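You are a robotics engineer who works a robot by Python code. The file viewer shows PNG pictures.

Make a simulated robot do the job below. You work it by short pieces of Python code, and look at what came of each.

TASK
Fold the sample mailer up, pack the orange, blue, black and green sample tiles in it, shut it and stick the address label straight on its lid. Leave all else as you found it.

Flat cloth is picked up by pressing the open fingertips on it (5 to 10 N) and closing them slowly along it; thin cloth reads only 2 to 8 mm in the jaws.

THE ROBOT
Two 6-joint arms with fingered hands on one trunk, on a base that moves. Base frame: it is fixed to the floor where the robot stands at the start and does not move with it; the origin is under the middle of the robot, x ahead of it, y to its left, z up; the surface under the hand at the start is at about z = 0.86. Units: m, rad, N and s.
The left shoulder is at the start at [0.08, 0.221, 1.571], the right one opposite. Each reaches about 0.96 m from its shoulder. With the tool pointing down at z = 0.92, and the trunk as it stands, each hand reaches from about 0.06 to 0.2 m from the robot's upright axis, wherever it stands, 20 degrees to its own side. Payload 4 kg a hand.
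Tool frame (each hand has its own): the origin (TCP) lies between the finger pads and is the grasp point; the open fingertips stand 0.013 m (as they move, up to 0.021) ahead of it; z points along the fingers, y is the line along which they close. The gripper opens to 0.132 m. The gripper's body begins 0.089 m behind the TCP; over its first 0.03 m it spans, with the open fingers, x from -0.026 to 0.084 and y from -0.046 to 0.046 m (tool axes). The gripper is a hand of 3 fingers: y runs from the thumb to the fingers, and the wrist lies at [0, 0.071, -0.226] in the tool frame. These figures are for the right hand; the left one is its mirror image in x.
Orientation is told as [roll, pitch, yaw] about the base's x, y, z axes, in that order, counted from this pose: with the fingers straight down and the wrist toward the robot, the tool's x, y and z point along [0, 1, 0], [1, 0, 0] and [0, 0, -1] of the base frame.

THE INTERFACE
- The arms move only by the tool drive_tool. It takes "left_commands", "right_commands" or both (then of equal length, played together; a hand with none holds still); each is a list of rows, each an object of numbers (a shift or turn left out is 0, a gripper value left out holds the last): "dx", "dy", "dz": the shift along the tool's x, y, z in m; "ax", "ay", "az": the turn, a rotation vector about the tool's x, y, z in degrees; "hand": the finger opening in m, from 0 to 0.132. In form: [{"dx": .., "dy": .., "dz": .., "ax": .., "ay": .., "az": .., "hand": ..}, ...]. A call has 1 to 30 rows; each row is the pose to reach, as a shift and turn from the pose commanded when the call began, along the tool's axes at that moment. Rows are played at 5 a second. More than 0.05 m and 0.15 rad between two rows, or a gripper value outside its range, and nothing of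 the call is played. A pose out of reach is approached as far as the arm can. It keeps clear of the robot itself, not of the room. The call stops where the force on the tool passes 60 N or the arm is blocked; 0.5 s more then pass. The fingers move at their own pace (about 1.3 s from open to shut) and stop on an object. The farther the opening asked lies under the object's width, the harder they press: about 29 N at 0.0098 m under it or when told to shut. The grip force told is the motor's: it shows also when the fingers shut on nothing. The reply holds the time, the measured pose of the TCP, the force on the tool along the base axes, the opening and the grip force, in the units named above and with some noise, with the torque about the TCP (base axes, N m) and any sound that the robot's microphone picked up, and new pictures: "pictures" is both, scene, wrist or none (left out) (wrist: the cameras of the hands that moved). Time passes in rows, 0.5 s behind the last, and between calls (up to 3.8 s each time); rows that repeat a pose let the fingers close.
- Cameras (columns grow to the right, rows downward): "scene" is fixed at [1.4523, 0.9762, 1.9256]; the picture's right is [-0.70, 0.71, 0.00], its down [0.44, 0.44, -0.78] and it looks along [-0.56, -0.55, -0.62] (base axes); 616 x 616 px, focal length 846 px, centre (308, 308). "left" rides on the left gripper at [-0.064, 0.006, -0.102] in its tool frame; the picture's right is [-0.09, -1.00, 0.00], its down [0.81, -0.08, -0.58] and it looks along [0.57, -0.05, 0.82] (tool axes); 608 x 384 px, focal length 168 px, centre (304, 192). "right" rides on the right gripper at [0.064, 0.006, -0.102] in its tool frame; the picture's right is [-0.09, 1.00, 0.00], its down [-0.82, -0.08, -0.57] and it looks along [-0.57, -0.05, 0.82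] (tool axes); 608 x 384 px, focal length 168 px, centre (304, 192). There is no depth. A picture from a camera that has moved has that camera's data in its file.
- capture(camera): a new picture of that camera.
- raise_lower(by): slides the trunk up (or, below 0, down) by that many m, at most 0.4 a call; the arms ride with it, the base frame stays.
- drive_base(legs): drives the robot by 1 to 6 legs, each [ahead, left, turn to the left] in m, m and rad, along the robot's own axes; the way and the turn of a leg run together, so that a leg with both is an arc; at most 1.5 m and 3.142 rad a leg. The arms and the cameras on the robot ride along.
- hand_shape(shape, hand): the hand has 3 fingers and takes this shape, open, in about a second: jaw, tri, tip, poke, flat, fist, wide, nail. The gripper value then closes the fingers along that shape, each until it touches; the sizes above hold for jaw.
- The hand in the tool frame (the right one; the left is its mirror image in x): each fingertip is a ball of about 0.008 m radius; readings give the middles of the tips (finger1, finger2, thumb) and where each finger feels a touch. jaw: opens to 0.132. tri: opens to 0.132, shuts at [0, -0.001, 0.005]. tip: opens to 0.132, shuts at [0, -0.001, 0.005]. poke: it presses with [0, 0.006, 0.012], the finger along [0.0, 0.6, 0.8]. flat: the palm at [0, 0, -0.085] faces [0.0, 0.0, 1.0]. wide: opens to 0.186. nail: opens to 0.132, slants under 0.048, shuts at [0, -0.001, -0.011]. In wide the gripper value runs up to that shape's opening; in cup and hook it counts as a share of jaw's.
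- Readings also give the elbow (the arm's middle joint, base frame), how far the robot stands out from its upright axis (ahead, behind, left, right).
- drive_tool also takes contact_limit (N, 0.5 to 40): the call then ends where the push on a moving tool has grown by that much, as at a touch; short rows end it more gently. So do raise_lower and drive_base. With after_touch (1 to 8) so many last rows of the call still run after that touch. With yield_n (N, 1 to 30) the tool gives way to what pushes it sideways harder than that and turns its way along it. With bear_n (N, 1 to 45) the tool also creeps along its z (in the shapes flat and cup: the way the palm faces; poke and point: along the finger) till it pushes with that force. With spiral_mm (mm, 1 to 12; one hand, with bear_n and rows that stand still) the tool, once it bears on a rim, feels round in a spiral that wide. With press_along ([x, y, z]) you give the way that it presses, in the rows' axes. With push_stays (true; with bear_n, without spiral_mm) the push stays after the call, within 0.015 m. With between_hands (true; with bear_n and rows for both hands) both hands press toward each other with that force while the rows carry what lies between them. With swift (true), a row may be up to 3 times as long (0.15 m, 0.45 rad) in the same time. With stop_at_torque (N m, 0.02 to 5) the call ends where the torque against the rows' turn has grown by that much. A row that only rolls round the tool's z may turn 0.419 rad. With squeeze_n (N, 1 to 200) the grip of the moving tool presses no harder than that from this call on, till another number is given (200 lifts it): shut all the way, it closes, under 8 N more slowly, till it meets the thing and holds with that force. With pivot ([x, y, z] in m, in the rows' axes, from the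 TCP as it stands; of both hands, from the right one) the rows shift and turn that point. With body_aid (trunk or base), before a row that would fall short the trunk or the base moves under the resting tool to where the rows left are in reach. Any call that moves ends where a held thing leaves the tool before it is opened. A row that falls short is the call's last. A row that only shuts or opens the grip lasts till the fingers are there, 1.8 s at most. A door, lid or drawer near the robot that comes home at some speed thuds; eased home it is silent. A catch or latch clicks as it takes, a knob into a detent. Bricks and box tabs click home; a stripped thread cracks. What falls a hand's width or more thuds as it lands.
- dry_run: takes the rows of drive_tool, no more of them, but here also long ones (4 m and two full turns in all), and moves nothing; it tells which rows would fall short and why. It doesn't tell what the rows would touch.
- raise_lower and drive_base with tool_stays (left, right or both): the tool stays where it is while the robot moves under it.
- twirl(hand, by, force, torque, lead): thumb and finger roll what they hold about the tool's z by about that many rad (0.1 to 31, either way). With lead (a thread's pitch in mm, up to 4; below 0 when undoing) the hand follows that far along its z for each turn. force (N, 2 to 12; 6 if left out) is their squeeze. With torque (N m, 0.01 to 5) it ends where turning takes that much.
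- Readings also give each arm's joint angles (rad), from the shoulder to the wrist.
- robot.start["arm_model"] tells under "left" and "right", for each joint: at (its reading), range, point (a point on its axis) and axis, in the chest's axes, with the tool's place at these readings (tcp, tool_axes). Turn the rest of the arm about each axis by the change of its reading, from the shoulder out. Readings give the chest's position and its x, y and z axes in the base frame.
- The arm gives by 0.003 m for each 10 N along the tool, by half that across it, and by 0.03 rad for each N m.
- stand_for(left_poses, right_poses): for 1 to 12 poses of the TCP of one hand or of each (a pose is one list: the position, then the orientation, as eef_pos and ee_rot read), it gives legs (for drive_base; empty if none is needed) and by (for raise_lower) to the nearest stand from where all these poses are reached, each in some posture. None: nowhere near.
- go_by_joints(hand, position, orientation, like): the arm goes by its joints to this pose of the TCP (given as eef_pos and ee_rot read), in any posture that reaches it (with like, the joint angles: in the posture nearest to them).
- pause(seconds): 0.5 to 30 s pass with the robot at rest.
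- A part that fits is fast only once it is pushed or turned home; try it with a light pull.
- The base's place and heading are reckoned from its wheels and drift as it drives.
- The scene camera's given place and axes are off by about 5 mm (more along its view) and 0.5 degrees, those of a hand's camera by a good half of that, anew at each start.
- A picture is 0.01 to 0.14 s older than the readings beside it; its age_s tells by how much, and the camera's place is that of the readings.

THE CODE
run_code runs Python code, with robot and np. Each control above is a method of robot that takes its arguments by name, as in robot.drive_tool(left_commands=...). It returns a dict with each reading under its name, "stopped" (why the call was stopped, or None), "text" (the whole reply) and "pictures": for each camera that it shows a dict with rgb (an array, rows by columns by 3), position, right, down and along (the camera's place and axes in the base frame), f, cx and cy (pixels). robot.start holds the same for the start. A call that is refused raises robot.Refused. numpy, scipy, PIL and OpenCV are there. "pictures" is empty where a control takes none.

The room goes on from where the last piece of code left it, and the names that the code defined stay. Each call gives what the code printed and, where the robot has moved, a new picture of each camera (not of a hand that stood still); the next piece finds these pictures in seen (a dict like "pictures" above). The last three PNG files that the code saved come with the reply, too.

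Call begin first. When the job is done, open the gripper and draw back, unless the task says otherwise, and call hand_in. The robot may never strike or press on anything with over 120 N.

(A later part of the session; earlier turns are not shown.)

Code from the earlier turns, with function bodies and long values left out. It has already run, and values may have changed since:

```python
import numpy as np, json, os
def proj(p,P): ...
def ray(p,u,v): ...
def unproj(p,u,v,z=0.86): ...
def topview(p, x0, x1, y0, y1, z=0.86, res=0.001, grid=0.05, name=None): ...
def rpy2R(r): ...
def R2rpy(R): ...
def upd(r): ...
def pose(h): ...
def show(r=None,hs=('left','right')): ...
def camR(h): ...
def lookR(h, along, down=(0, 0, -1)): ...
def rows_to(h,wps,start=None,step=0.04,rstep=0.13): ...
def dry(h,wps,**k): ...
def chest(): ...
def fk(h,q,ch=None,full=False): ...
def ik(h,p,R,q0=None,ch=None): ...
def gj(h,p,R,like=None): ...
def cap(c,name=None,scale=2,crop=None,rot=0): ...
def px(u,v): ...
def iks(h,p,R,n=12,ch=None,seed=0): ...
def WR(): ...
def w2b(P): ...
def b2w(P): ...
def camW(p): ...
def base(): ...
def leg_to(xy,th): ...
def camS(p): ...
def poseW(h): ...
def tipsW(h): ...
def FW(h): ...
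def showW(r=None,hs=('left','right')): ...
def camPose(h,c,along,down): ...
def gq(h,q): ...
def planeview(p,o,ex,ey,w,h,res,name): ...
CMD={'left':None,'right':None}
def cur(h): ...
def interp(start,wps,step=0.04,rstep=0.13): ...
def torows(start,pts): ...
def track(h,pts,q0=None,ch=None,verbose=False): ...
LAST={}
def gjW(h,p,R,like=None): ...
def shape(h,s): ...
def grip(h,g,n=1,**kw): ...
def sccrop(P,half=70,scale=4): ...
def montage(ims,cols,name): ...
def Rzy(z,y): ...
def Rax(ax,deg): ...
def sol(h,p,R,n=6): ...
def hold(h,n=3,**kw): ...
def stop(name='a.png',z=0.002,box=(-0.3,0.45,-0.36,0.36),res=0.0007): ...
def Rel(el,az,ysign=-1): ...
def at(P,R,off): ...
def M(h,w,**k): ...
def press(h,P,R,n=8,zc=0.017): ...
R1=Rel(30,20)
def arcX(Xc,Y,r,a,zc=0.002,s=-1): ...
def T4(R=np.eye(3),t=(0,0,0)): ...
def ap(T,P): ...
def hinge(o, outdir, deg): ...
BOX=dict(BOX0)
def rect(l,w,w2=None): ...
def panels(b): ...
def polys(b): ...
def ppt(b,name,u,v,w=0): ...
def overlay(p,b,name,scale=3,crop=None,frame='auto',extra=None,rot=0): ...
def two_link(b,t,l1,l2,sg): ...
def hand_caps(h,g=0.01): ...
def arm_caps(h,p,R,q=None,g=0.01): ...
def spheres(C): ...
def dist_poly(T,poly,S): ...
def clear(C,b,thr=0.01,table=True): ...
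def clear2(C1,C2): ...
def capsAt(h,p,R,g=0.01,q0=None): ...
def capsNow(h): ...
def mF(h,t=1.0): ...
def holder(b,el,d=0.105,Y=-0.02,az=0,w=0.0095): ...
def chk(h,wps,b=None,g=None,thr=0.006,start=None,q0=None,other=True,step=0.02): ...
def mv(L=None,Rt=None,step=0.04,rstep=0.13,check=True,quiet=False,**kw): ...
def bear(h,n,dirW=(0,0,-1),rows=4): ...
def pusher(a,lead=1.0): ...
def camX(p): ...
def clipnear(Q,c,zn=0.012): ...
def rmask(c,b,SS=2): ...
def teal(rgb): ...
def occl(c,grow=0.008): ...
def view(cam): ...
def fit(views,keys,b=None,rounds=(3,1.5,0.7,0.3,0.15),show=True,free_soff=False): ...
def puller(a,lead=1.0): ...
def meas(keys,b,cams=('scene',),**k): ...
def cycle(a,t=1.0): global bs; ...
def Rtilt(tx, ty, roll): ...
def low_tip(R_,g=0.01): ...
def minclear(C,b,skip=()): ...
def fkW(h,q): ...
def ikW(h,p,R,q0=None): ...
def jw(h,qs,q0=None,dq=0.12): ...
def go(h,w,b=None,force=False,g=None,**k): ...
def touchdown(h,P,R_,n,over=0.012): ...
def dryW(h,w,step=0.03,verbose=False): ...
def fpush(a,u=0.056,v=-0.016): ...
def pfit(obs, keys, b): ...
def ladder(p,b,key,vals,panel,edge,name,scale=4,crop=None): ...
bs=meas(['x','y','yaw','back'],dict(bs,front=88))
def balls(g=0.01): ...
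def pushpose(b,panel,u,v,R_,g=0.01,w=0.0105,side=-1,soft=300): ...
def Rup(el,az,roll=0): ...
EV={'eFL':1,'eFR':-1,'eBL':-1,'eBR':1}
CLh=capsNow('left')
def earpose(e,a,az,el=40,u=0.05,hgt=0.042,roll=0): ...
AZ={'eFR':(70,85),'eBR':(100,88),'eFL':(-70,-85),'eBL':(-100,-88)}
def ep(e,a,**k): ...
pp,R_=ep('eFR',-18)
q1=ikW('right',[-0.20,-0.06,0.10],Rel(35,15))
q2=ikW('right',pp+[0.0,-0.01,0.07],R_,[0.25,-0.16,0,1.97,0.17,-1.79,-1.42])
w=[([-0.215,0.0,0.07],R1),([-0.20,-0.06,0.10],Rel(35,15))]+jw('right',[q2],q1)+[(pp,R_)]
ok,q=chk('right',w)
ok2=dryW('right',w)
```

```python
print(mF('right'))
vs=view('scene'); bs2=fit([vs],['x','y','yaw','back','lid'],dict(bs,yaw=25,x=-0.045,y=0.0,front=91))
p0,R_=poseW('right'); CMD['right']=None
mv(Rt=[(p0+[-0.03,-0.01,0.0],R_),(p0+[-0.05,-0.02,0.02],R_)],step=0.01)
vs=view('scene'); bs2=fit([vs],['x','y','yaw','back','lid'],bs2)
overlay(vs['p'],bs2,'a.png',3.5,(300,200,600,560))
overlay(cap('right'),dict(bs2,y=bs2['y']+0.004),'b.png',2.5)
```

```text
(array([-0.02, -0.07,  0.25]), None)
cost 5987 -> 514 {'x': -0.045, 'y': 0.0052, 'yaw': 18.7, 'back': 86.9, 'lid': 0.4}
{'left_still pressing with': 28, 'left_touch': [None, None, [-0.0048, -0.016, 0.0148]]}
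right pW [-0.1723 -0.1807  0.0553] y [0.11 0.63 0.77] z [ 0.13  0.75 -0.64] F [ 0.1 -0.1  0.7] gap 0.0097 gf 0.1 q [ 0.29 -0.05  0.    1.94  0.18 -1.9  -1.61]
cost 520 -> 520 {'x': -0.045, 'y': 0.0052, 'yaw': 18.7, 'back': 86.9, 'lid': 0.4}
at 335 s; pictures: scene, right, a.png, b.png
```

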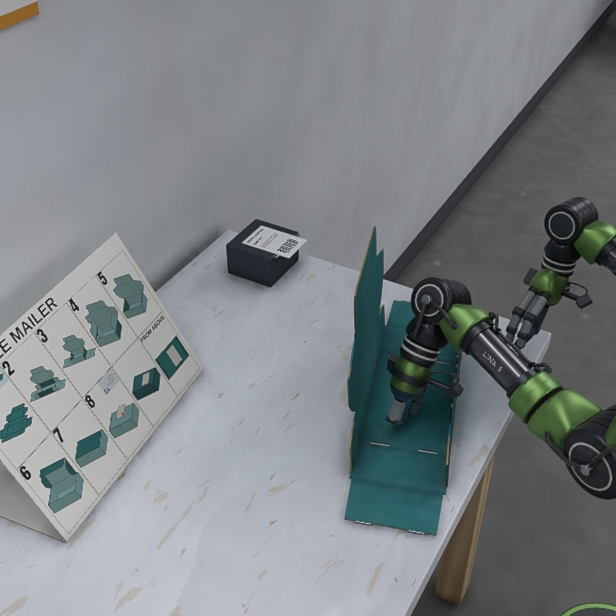

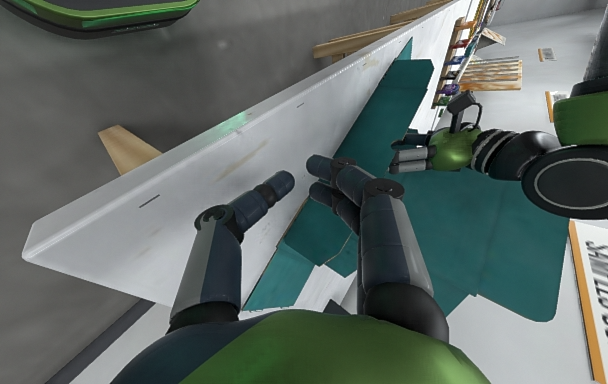

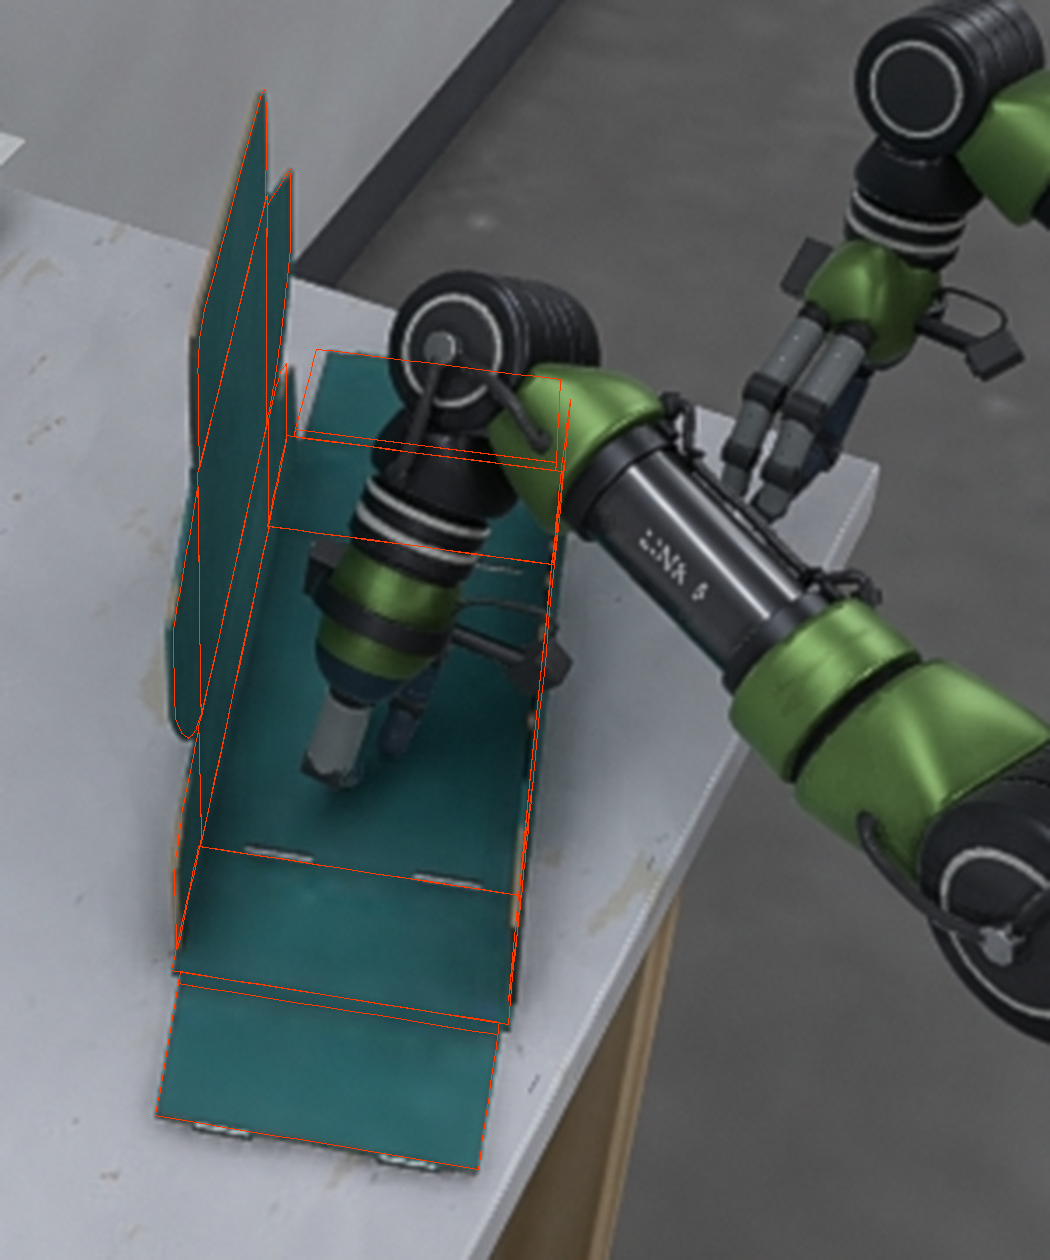

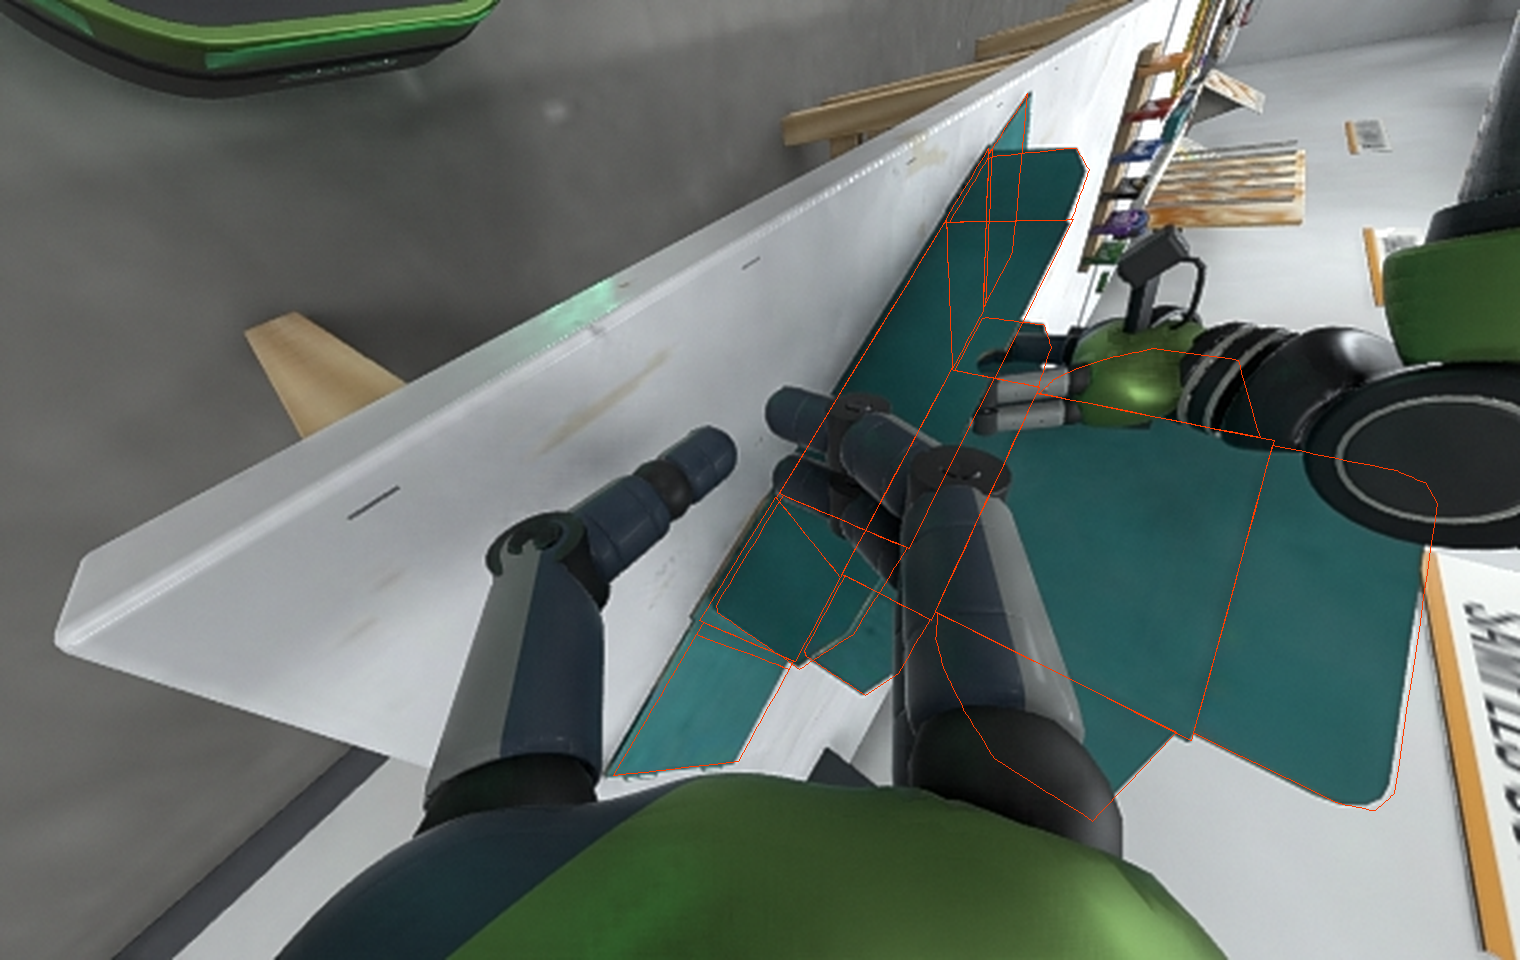

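```python
_hand_caps=hand_caps
def hand_caps(h,g=0.01):
    sx=1 if h=='right' else -1
    return _hand_caps(h,g)+[('boxy',np.array([-0.04*sx,0.0,-0.125]),np.array([-0.04*sx,0.015,-0.15]),0.017)]
def adopt(b,keys=('x','y','yaw')):
    for k in keys: BOX[k]=b[k]+{'x':-0.001,'y':0.004,'yaw':-0.2}.get(k,0)
bs=bs2; adopt(bs); BOX['back']=88
def ep(e,a,**k): return earpose(e,a,np.interp(a,[0,90],AZ[e])+BOX['yaw'],**k)
pp,R_=ep('eBR',-20)
w=[([-0.15,-0.24,0.06],Rup(35,85)),([0.0,-0.25,0.06],Rup(35,95)),(pp+[0.02,-0.075,0.01],Rup(35,110)),(pp,R_)]
ok,q=chk('right',w); ok2=dryW('right',w)
```

```text
right ikerr 0.057 jump 0.26 qend [ 0.03  1.03  0.    0.21  0.13 -1.17 -2.06] hits {} other ('fore2', 'wrist', 0.141)
right hand would fall short: row 12, 13, 14, 15, 16, 17, 18 (row 12: the arm is stretched; short by 0.01 m and 0.017 rad; the last pose is in reach with the trunk moved by -0.25 m; with body_aid the r
at 335 s; pictures: scene
```

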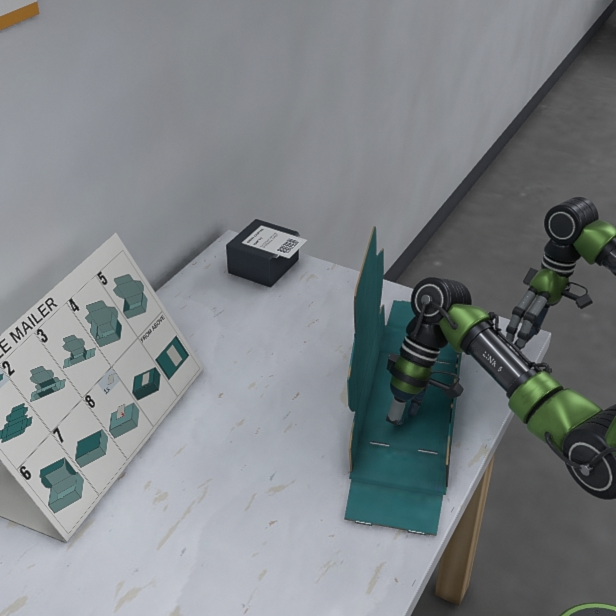

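```python
def epb(a,roll=-20): return earpose('eBR',a,92,roll=roll)
for roll in (-25,25):
    pp,R_=epb(-22,roll); print(roll,R_[:,1].round(2))
    w=[([-0.15,-0.24,0.06],Rup(35,85)),([0.0,-0.24,0.06],Rup(35,90,roll)),(pp+[0.0,-0.07,0.01],R_),(pp,R_)]
    ok,q=chk('right',w); ok2=dryW('right',w)
```

```text
-25 [-0.44  0.57  0.69]
right ikerr 0.0 jump 0.28 qend [ 0.07  0.89  0.    0.42  0.27 -1.07 -2.07] hits {'eBR': ('ftip', 0.004, '21/23')} other ('fore2', 'wrist', 0.151)
every row is in reach
25 [0.4  0.6  0.69]
right ikerr 0.0233 jump 0.31 qend [ 0.04  1.03  0.    0.21  0.19 -1.46 -1.32] hits {'eBR': ('tmid', -0.002, '23/23')} other ('fore2', 'wrist', 0.147)
right hand would fall short: row 12, 13, 14, 15, 16 (row 12: the arm is stretched; short by 0.024 m and 0.017 rad; the last pose is in reach with the trunk moved by -0.1 m; with body_aid the robot loo
at 335 s; pictures: scene
```

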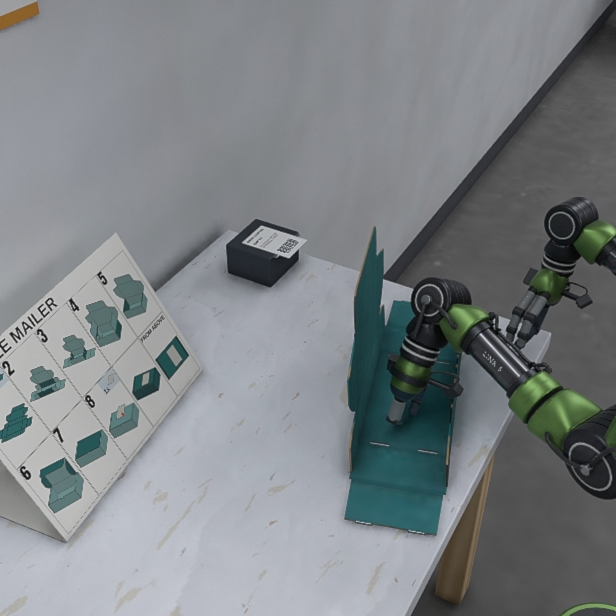

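```python
def bpt(x,y,z,b=None):
    b=b or BOX; return Rax([0,0,1],b['yaw'])@np.array([x,y,z])+[b['x'],b['y'],0]
Rp=Rup(72,80)
lt=low_tip(Rp); print(lt)
P0=bpt(0.105,-0.245,0)
w=[([-0.15,-0.24,0.07],Rup(45,85)),([-0.02,-0.26,0.07],Rup(55,85)),(P0+[0,-0.01,0.06],Rp),(P0+[0,0,0.022]-lt,Rp)]
ok,q=chk('right',w); ok2=dryW('right',w)
if ok and ok2:
    mv(Rt=w,step=0.03)
    r=mv(Rt=[(P0+[0,0,0.0]-lt,Rp)],step=0.003,contact_limit=2); print(tipsW('right').round(4))
```

```text
[-0.00209745 -0.01189522 -0.00813046]
right ikerr 0.0115 jump 0.4 qend [-0.03  1.05  0.    0.21 -0.39 -1.33 -1.23] hits {} other ('fore2', 'wrist', 0.119)
right hand would fall short: row 15, 16 (row 15: the arm is stretched; short by 0.014 m and 0.0 rad; the last pose is in reach with the trunk moved by -0.05 m; with body_aid the robot looks for a plac
at 335 s; pictures: scene
```

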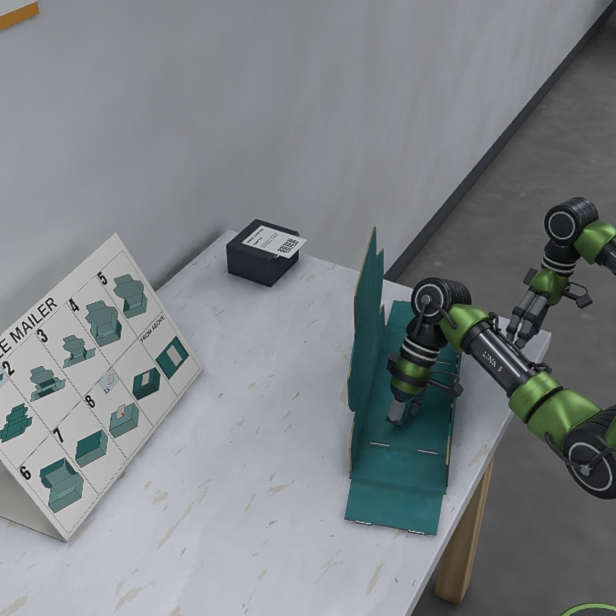

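```python
Rp=Rtilt(10,-12,105)
lt=low_tip(Rp); print((balls()@Rp.T).round(4))
w=[([-0.15,-0.24,0.07],Rup(45,85)),([-0.02,-0.26,0.07],Rup(55,80)),(P0+[0,-0.01,0.06],Rp),(P0+[0,0,0.022]-lt,Rp)]
ok,q=chk('right',w); ok2=dryW('right',w)
if ok and ok2:
    mv(Rt=w,step=0.03)
    r=mv(Rt=[(P0+[0,0,0.0]-lt,Rp)],step=0.003,contact_limit=2); print(tipsW('right').round(4))
```

```text
[[-0.0142  0.0103 -0.0055]
 [ 0.0084  0.0163 -0.0002]
 [ 0.0047 -0.0124 -0.006 ]]
right ikerr 0.0 jump 0.08 qend [-0.08  0.7   0.    0.85 -0.52 -1.28 -1.59] hits {} other ('fore', 'wrist', 0.095)
every row is in reach
{'left_still pressing with': 28, 'left_touch': [None, None, [-0.005, -0.015, 0.0143]]}
right pW [ 0.1272 -0.1772  0.0253] y [-0.29  0.95  0.15] z [ 0.17  0.2  -0.96] F [ 0.5 -0.   0.8] gap 0.0097 gf 0.1 q [-0.07  0.68  0.    0.88 -0.52 -1.29 -1.61]
{'left_still pressing with': 28, 'left_touch': [None, None, [-0.0049, -0.0147, 0.0137]], 'right_touch': [None, None, [0.0051, -0.0159, 0.0142]]}
STOPPED: stopped in row 6 (right hand): the force on the tool changed by as much as was asked; the commanded pose now lies on the row's line, as far along as the tool got
right pW [ 0.1273 -0.1772  0.018 ] y [-0.29  0.95  0.15] z [ 0.17  0.2  -0.96] F [ 0.2 -0.3 -0.4] gap 0.0109 gf 0.1 q [-0.07  0.69  0.    0.85 -0.52 -1.26 -1.59]
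[[ 0.1129 -0.1665  0.0126]
 [ 0.1353 -0.1605  0.0182]
 [ 0.1323 -0.1906  0.0122]]
at 341 s; pictures: scene, right
```

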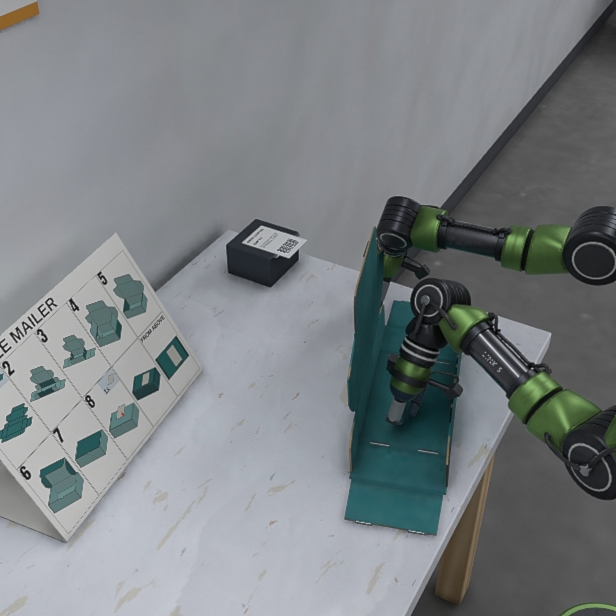

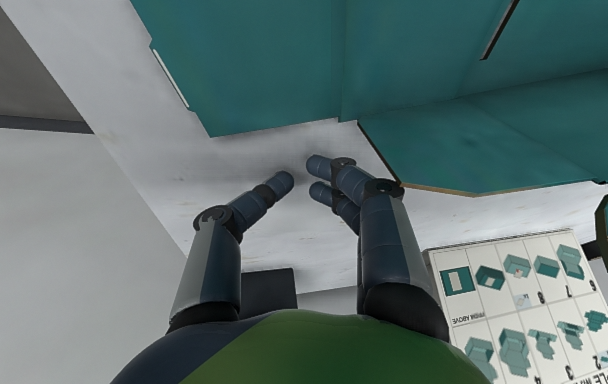

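```python
bear('left',5)
p0,_=poseW('right'); p0[2]=0.0172; c=np.array([-0.065,0.085,0])
w=[(c+Rax([0,0,1],-a)@(p0-c),Rax([0,0,1],-a)@Rp) for a in np.linspace(1,20,8)]
mv(Rt=w,step=0.008)
vs=view('scene'); bs=fit([vs],['x','y','yaw','back','lid'],dict(bs,x=-0.077,y=-0.002,yaw=1))
overlay(vs['p'],bs,'a.png',3.5,(300,200,600,560))
```

```text
left pW [-0.0592  0.0603  0.0235] y [-0.02 -0.99  0.17] z [ 0.13 -0.17 -0.98] F [ 1.6 -2.4  5.9] gap 0.0093 gf 0.0 q [-0.44  0.32  0.    1.48 -0.56 -1.86 -1.26]
{'left_still pressing with': 5, 'left_touch': [None, None, [-0.0051, -0.0152, 0.015]], 'right_touch': [[0.0165, 0.0127, 0.0144], None, [0.0047, -0.0151, 0.0158]]}
right pW [ 0.0283 -0.2285  0.0178] y [0.06 0.99 0.15] z [ 0.24  0.13 -0.96] F [ 1.3 -0.8  2.1] gap 0.0107 gf 0.0 q [-0.03  0.37  0.    1.38 -0.57 -1.59 -1.43]
cost 3310 -> 733 {'x': -0.0662, 'y': 0.005, 'yaw': 4.5, 'back': 90.7, 'lid': -8.3}
at 346 s; pictures: scene, right, a.png
```

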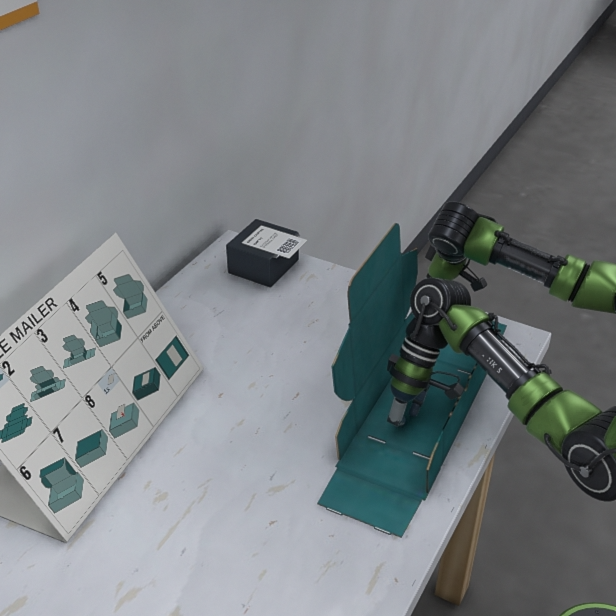

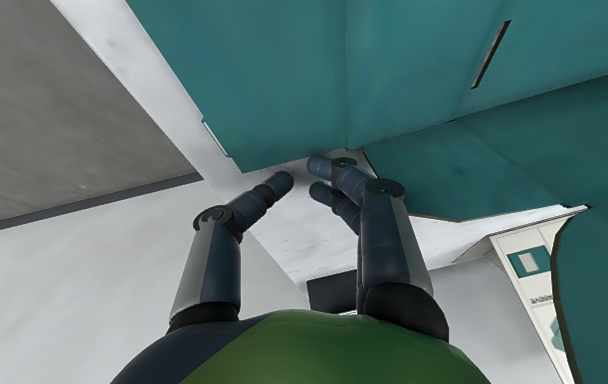

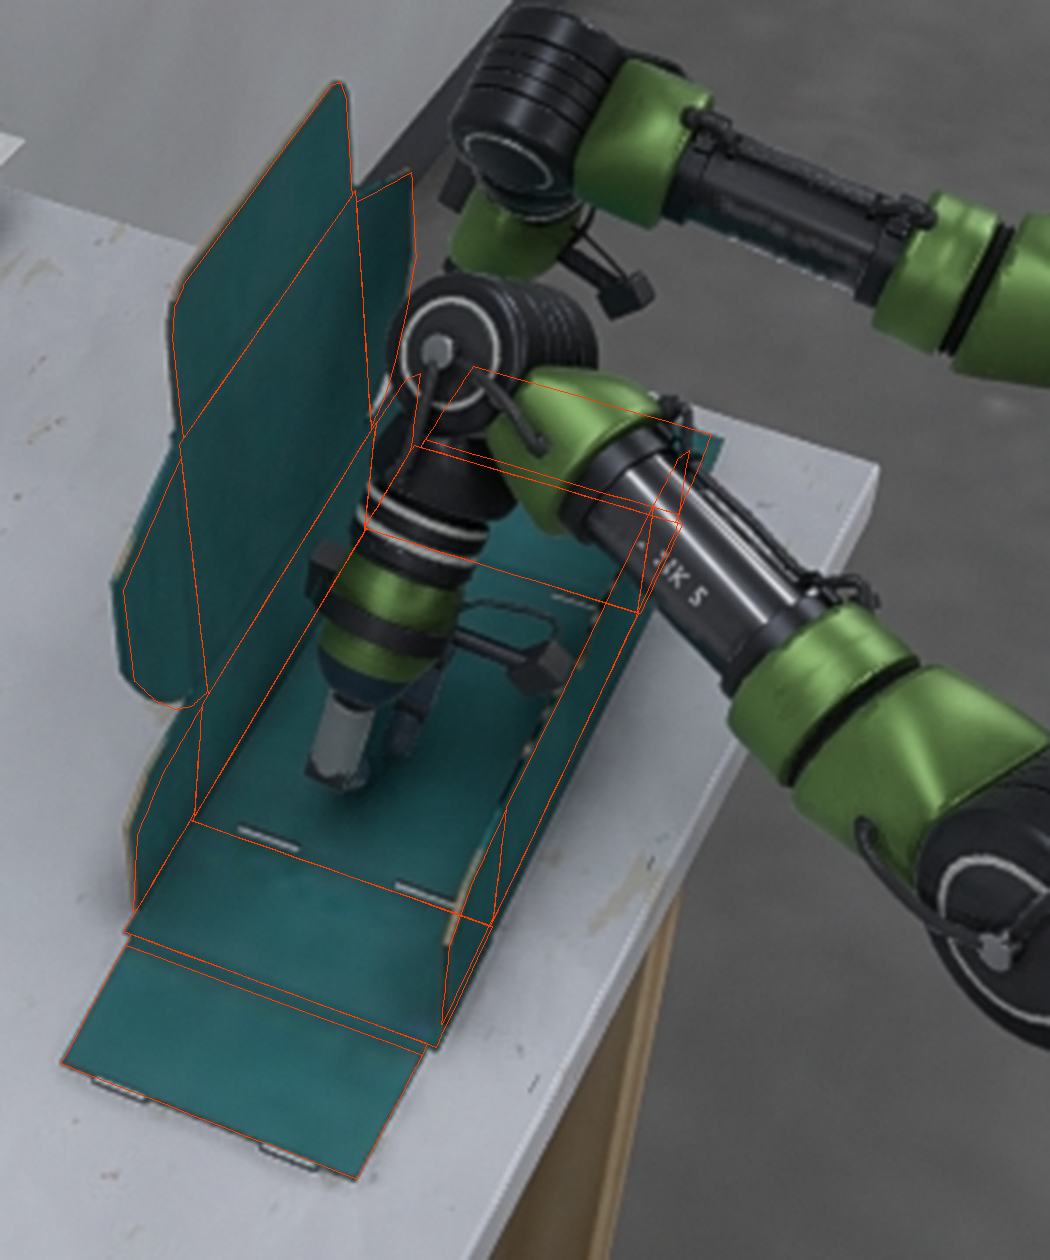

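```python
p0,R_=poseW('right'); CMD['right']=None
mv(Rt=[(p0+[0.004,-0.004,0.006],R_),(p0+[0.0,-0.05,0.02],R_),(p0+[-0.04,-0.10,0.06],Rup(50,70))],step=0.015)
vs=view('scene'); bs=fit([vs],['x','y','yaw','back','lid',{'back':1,'lid':-1.5},'dustR','dustL'],dict(bs,back=88,lid=0))
overlay(vs['p'],bs,'a.png',3.5,(300,200,600,560))
adopt(bs); overlay(cap('right'),BOX,'b.png',2.5)
```

```text
{'left_still pressing with': 5, 'left_touch': [None, None, [-0.0048, -0.0155, 0.0152]]}
right pW [-0.0141 -0.3269  0.0759] y [0.26 0.72 0.64] z [ 0.21  0.6  -0.77] F [0.2 0.1 0.2] gap 0.0098 gf 0.0 q [ 0.4   0.44  0.    1.42 -0.   -1.86 -1.62]
cost 2281 -> 314 {'x': -0.0702, 'y': 0.005, 'yaw': 3.4, 'back': 85.0, 'lid': -1.5, 'dustR': 0.1, 'dustL': -1.2}
at 349 s; pictures: scene, right, a.png, b.png
```

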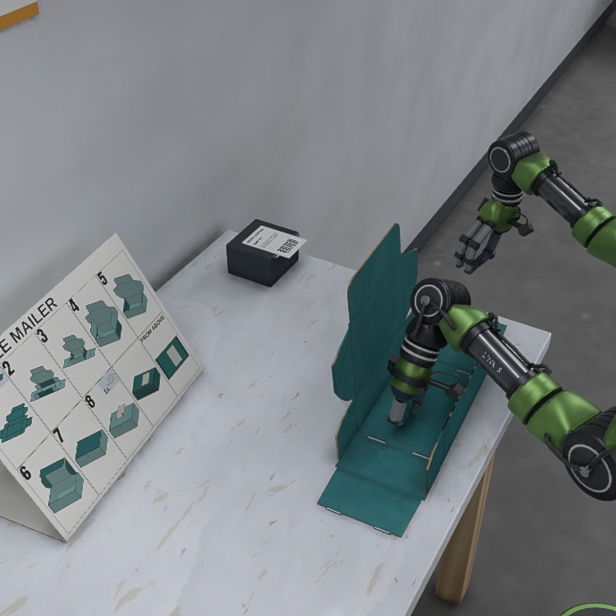

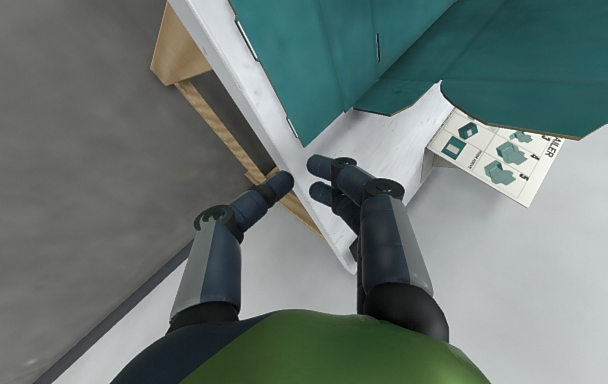

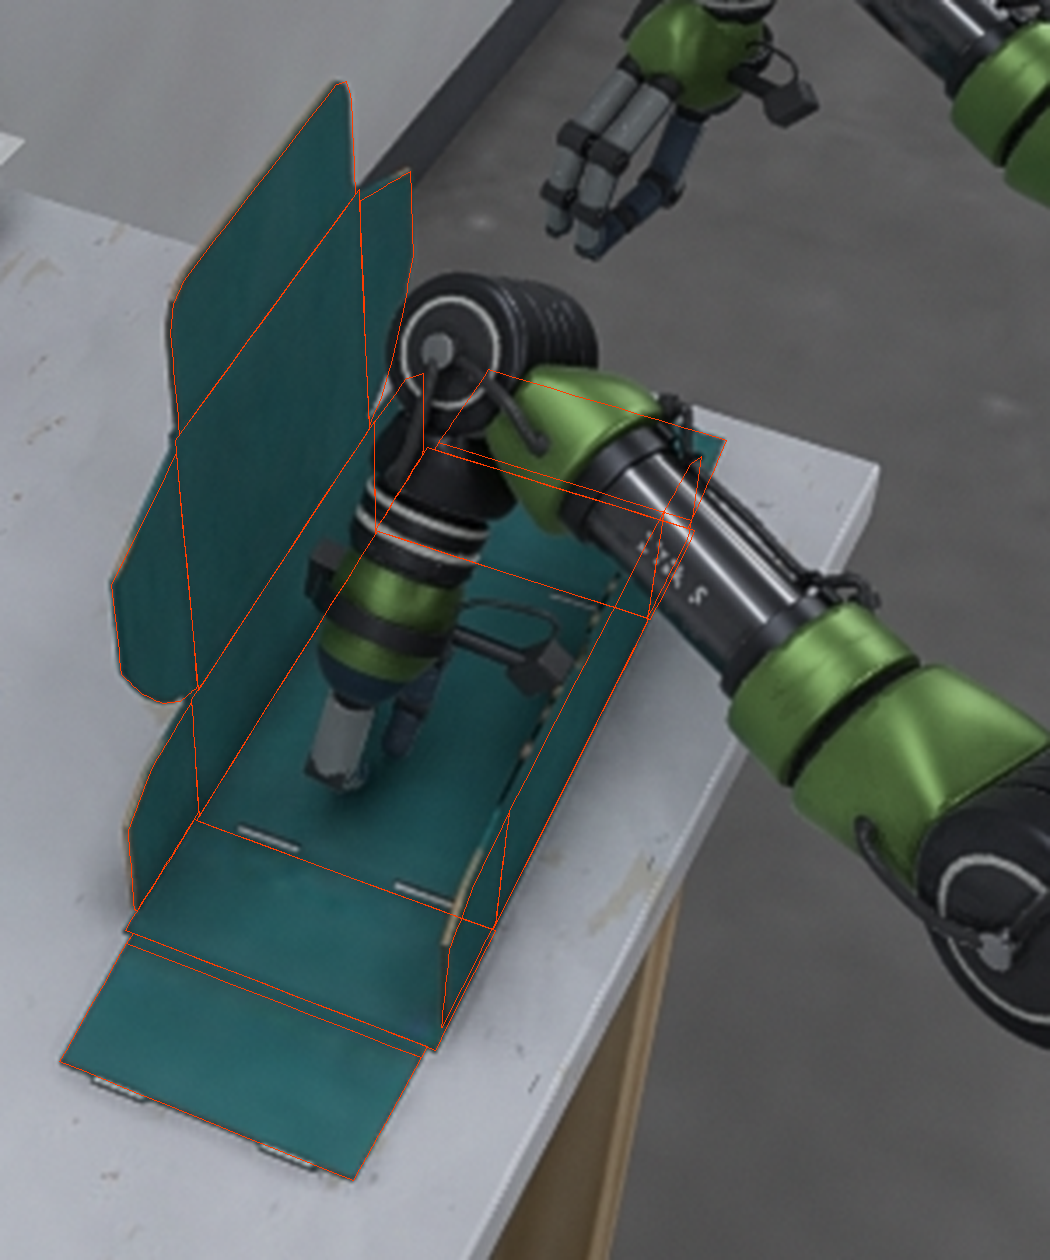

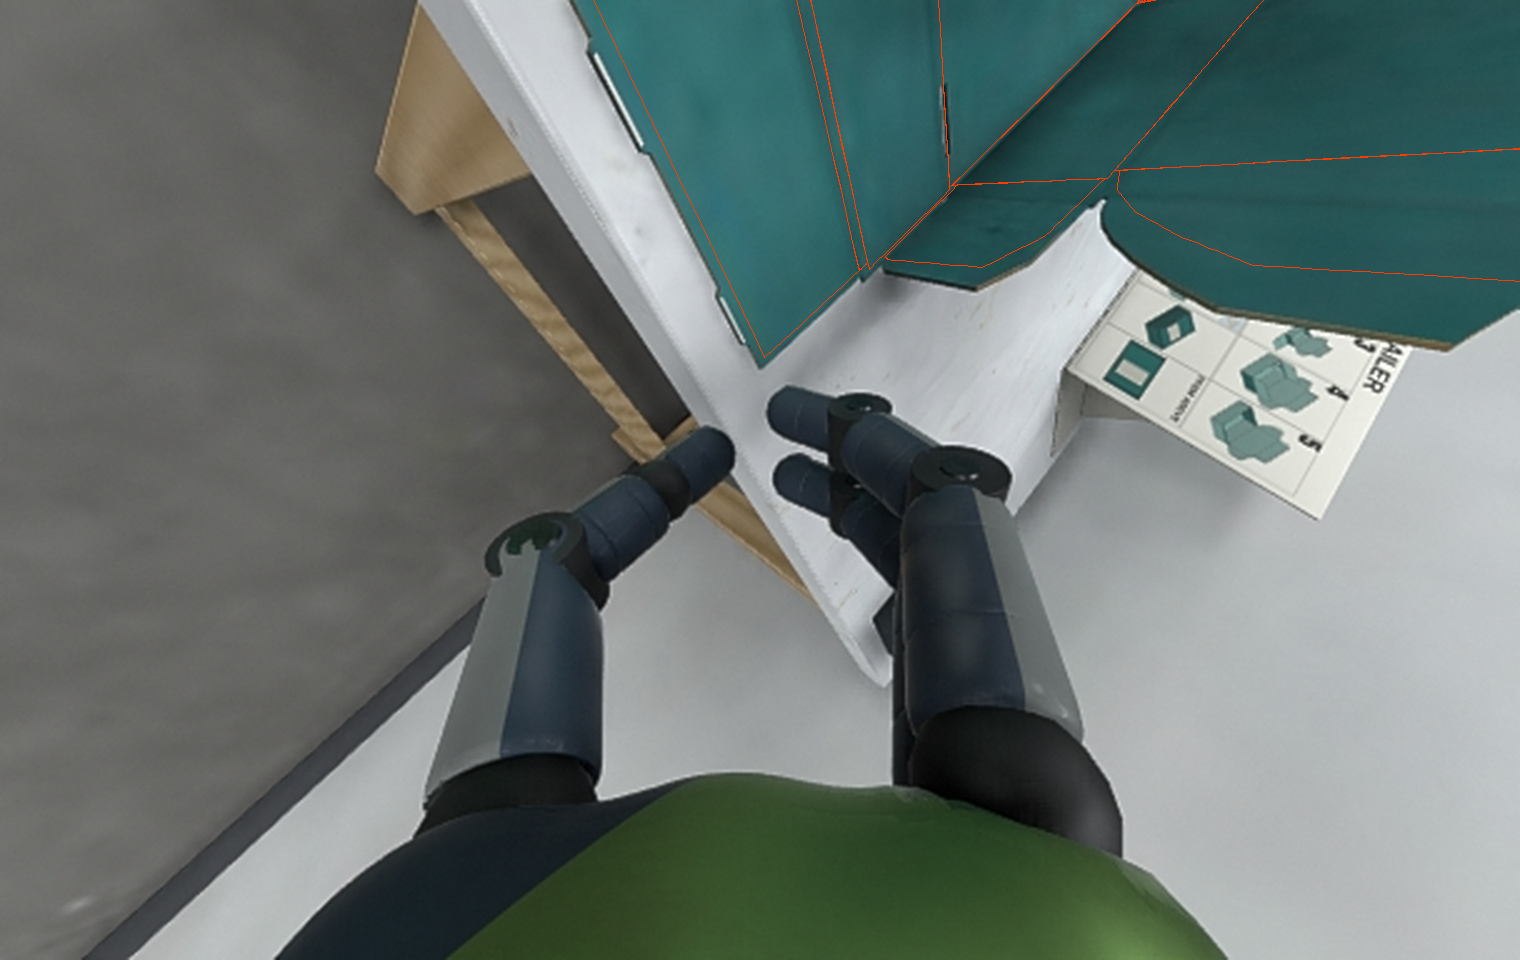

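```python
BOX.update(back=86,lid=-1.5,dustR=0)
RH=Rtilt(8,0,-90+BOX['yaw']); GH=0.10
PH=bpt(0.008,0.02,0.0165)
p0,R_=poseW('left'); CMD['left']=None
w=[(p0+[0,0,0.012],R_),(PH+[0,0,0.018],RH,0.01),(PH+[0,0,0.018],RH,GH)]
go('left',w,step=0.02); grip('left',GH,3)
touchdown('left',PH,RH,35); print(LAST['r'].get('left_touch'))
pp,R_=ep('eFR',-18)
w=[([-0.12,-0.27,0.07],Rup(40,70)),(pp+[-0.005,-0.05,0.015],R_),(pp,R_)]
go('right',w,step=0.03)
ims=[]
for a in (0,8,16,24):
    mv(Rt=[ep('eFR',a)],step=0.004,quiet=True); print(a,mF('right'))
    ims.append(overlay(cap('right'),None,None,3,(180,110,440,320)))
montage(ims,2,'a.png')
bs=meas(['x','y','yaw','back','lid'],bs)
```

```text
left ikerr 0.0 jump 0.08 qend [-0.55  0.41  0.    1.34 -0.69 -1.98 -1.14] hits {} other ('wrist', 'fore2', 0.217)
left pW [-0.0653  0.03    0.0321] y [ 0.05 -1.    0.01] z [ 0.14 -0.   -0.99] F [-0.3 -0.3 -0.5] gap 0.0995 gf 0.0 q [-0.56  0.4   0.    1.36 -0.7  -1.99 -1.14]
stop: stopped in row 4 (left hand): the force on the tool changed by as much [(array([-0.0629,  0.03  ,  0.0177]), array([-0.3,  0.1,  1. ]))]
left pW [-0.0648  0.0285  0.0168] y [ 0.05 -1.    0.02] z [ 0.14 -0.02 -0.99] F [-4.6  2.8 34.3] gap 0.0983 gf 0.1 q [-0.55  0.41  0.    1.3  -0.67 -1.94 -1.11]
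[[-0.0169, 0.0611, 0.0133], None, [-0.0053, -0.067, 0.0127]]
right ikerr 0.0 jump 0.06 qend [ 0.23 -0.12  0.    1.94  0.18 -1.81 -1.45] hits {} other ('ftip', 'fmid', 0.139)
{'left_still pressing with': 35, 'left_touch': [[-0.0161, 0.0622, 0.0132], None, [-0.0052, -0.0662, 0.0122]]}
right pW [-0.1795 -0.1638  0.0377] y [0.18 0.62 0.76] z [ 0.22  0.73 -0.64] F [ 0.3  0.3 -0.1] gap 0.0098 gf 0.1 q [ 0.24 -0.13  0.    1.96  0.18 -1.82 -1.46]
0 (array([-0.02, -0.  ,  0.06]), None)
8 (array([0.26, 0.29, 0.16]), None)
16 (array([-0.73, -0.1 ,  0.29]), [None, [-0.0172, 0.0138, 0.0087], None])
24 (array([-2.72, -1.17,  0.12]), [None, [-0.0162, 0.0141, 0.0118], None])
cost 364 -> 364 {'x': -0.0702, 'y': 0.005, 'yaw': 3.4, 'back': 85.0, 'lid': -1.5}
at 367 s; pictures: scene, right, left, a.png
```

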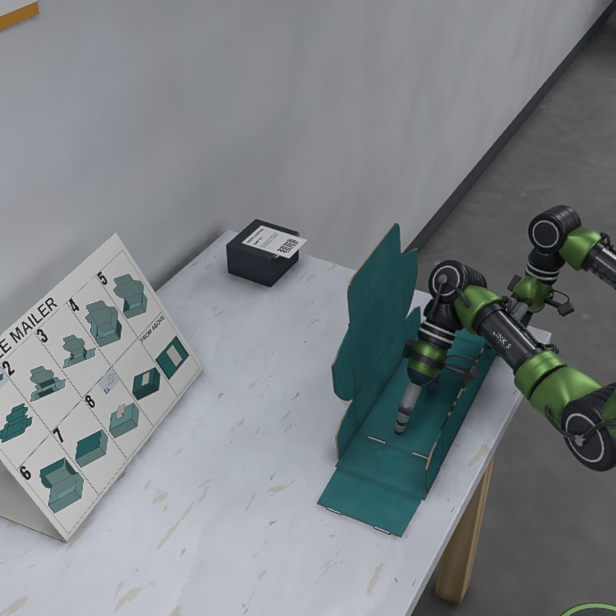

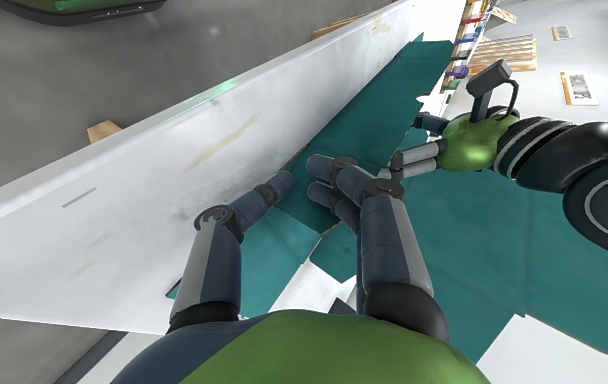

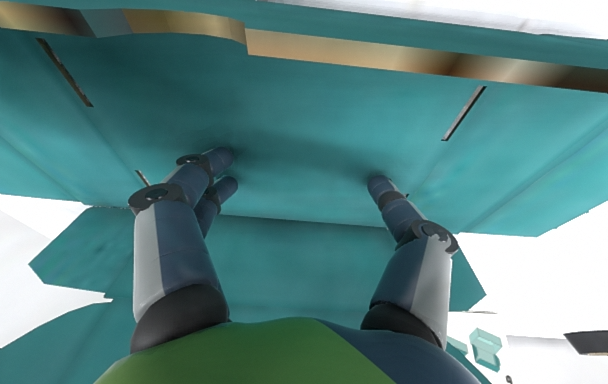

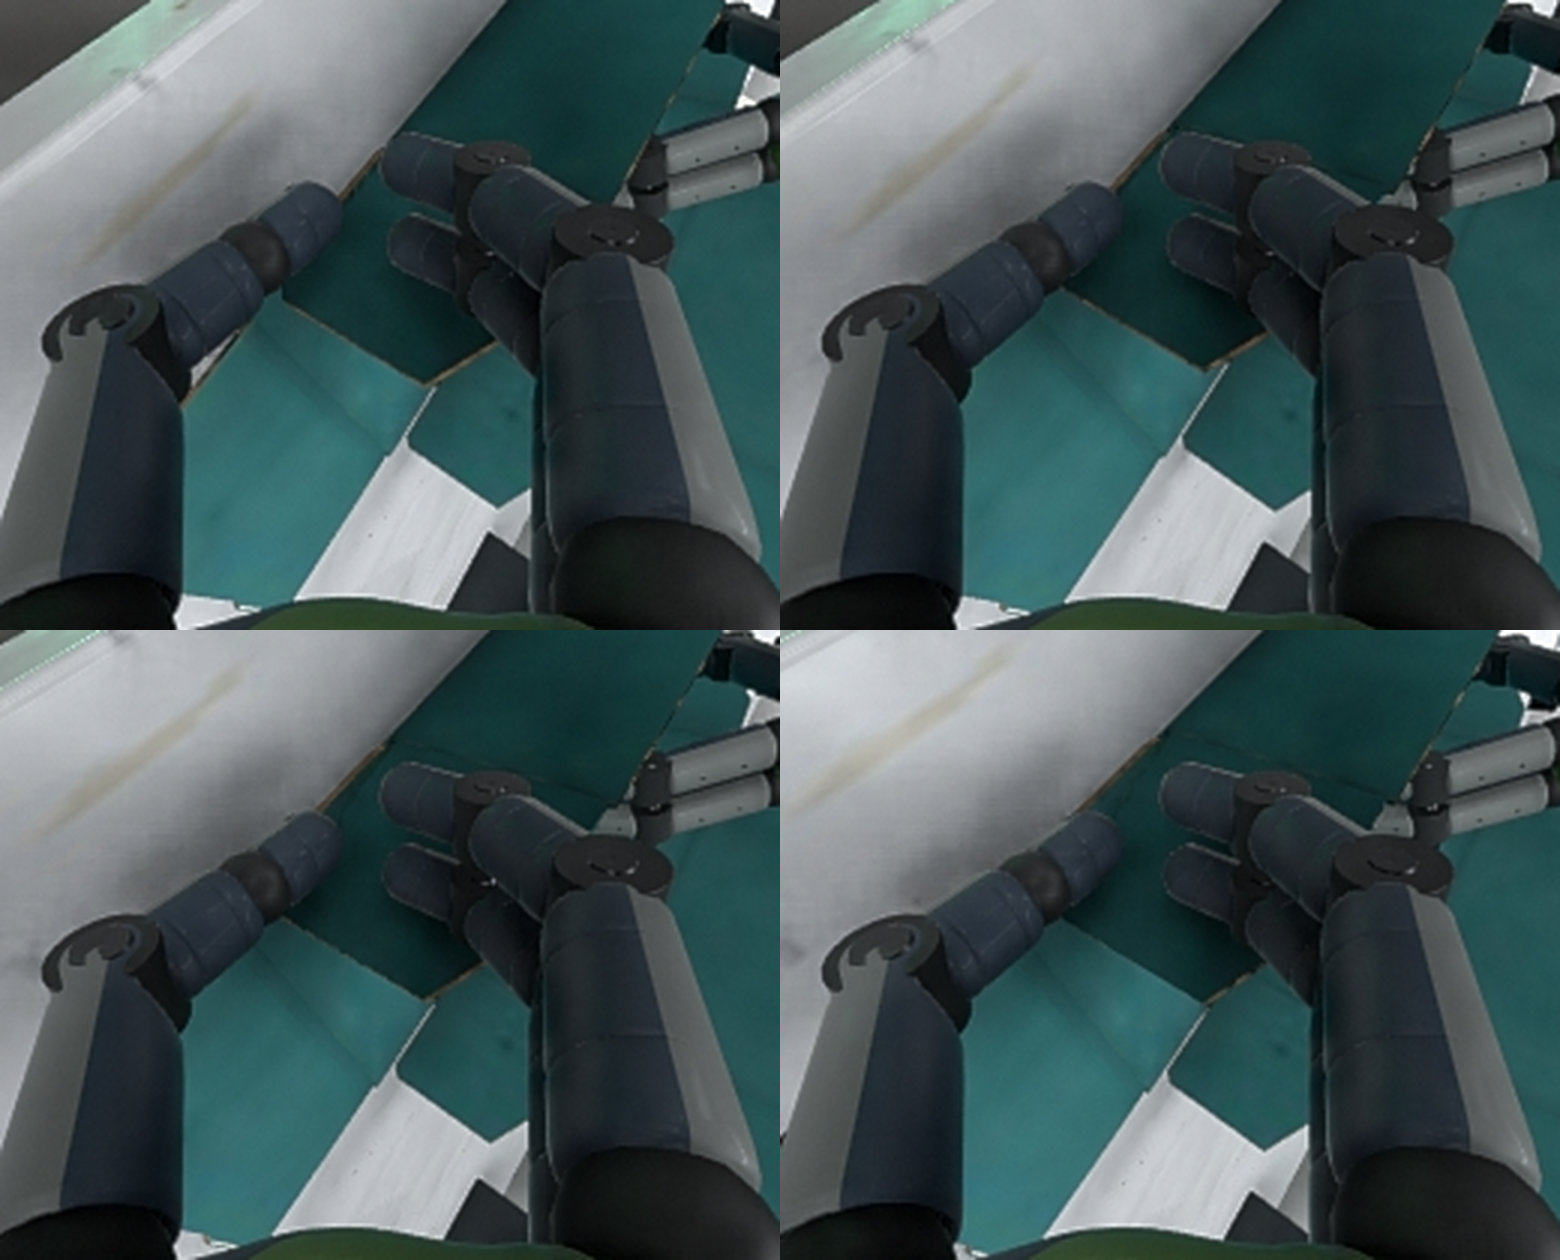

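```python
mv(Rt=[ep('eFR',10),ep('eFR',10,u=0.058,hgt=0.036)],step=0.005,quiet=True)
for a in (24,32,40,50,60):
    mv(Rt=[ep('eFR',a,u=0.058,hgt=0.036)],step=0.004,quiet=True); F,t=mF('right'); print(a,F,t)
    if np.linalg.norm(F)>8: break
overlay(cap('right'),dict(BOX,eFR=a),'a.png',2.5)
bs=meas(['x','y','yaw','back','lid'],bs)
```

```text
24 [-4.48 -0.36  0.64] [None, [-0.0162, 0.0181, 0.01], None]
32 [-11.01  -5.43   5.27] [None, [-0.0154, 0.0136, 0.0117], None]
cost 777 -> 372 {'x': -0.0678, 'y': 0.004, 'yaw': 4.3, 'back': 85.6, 'lid': -2.3}
at 373 s; pictures: scene, right, left, a.png
```

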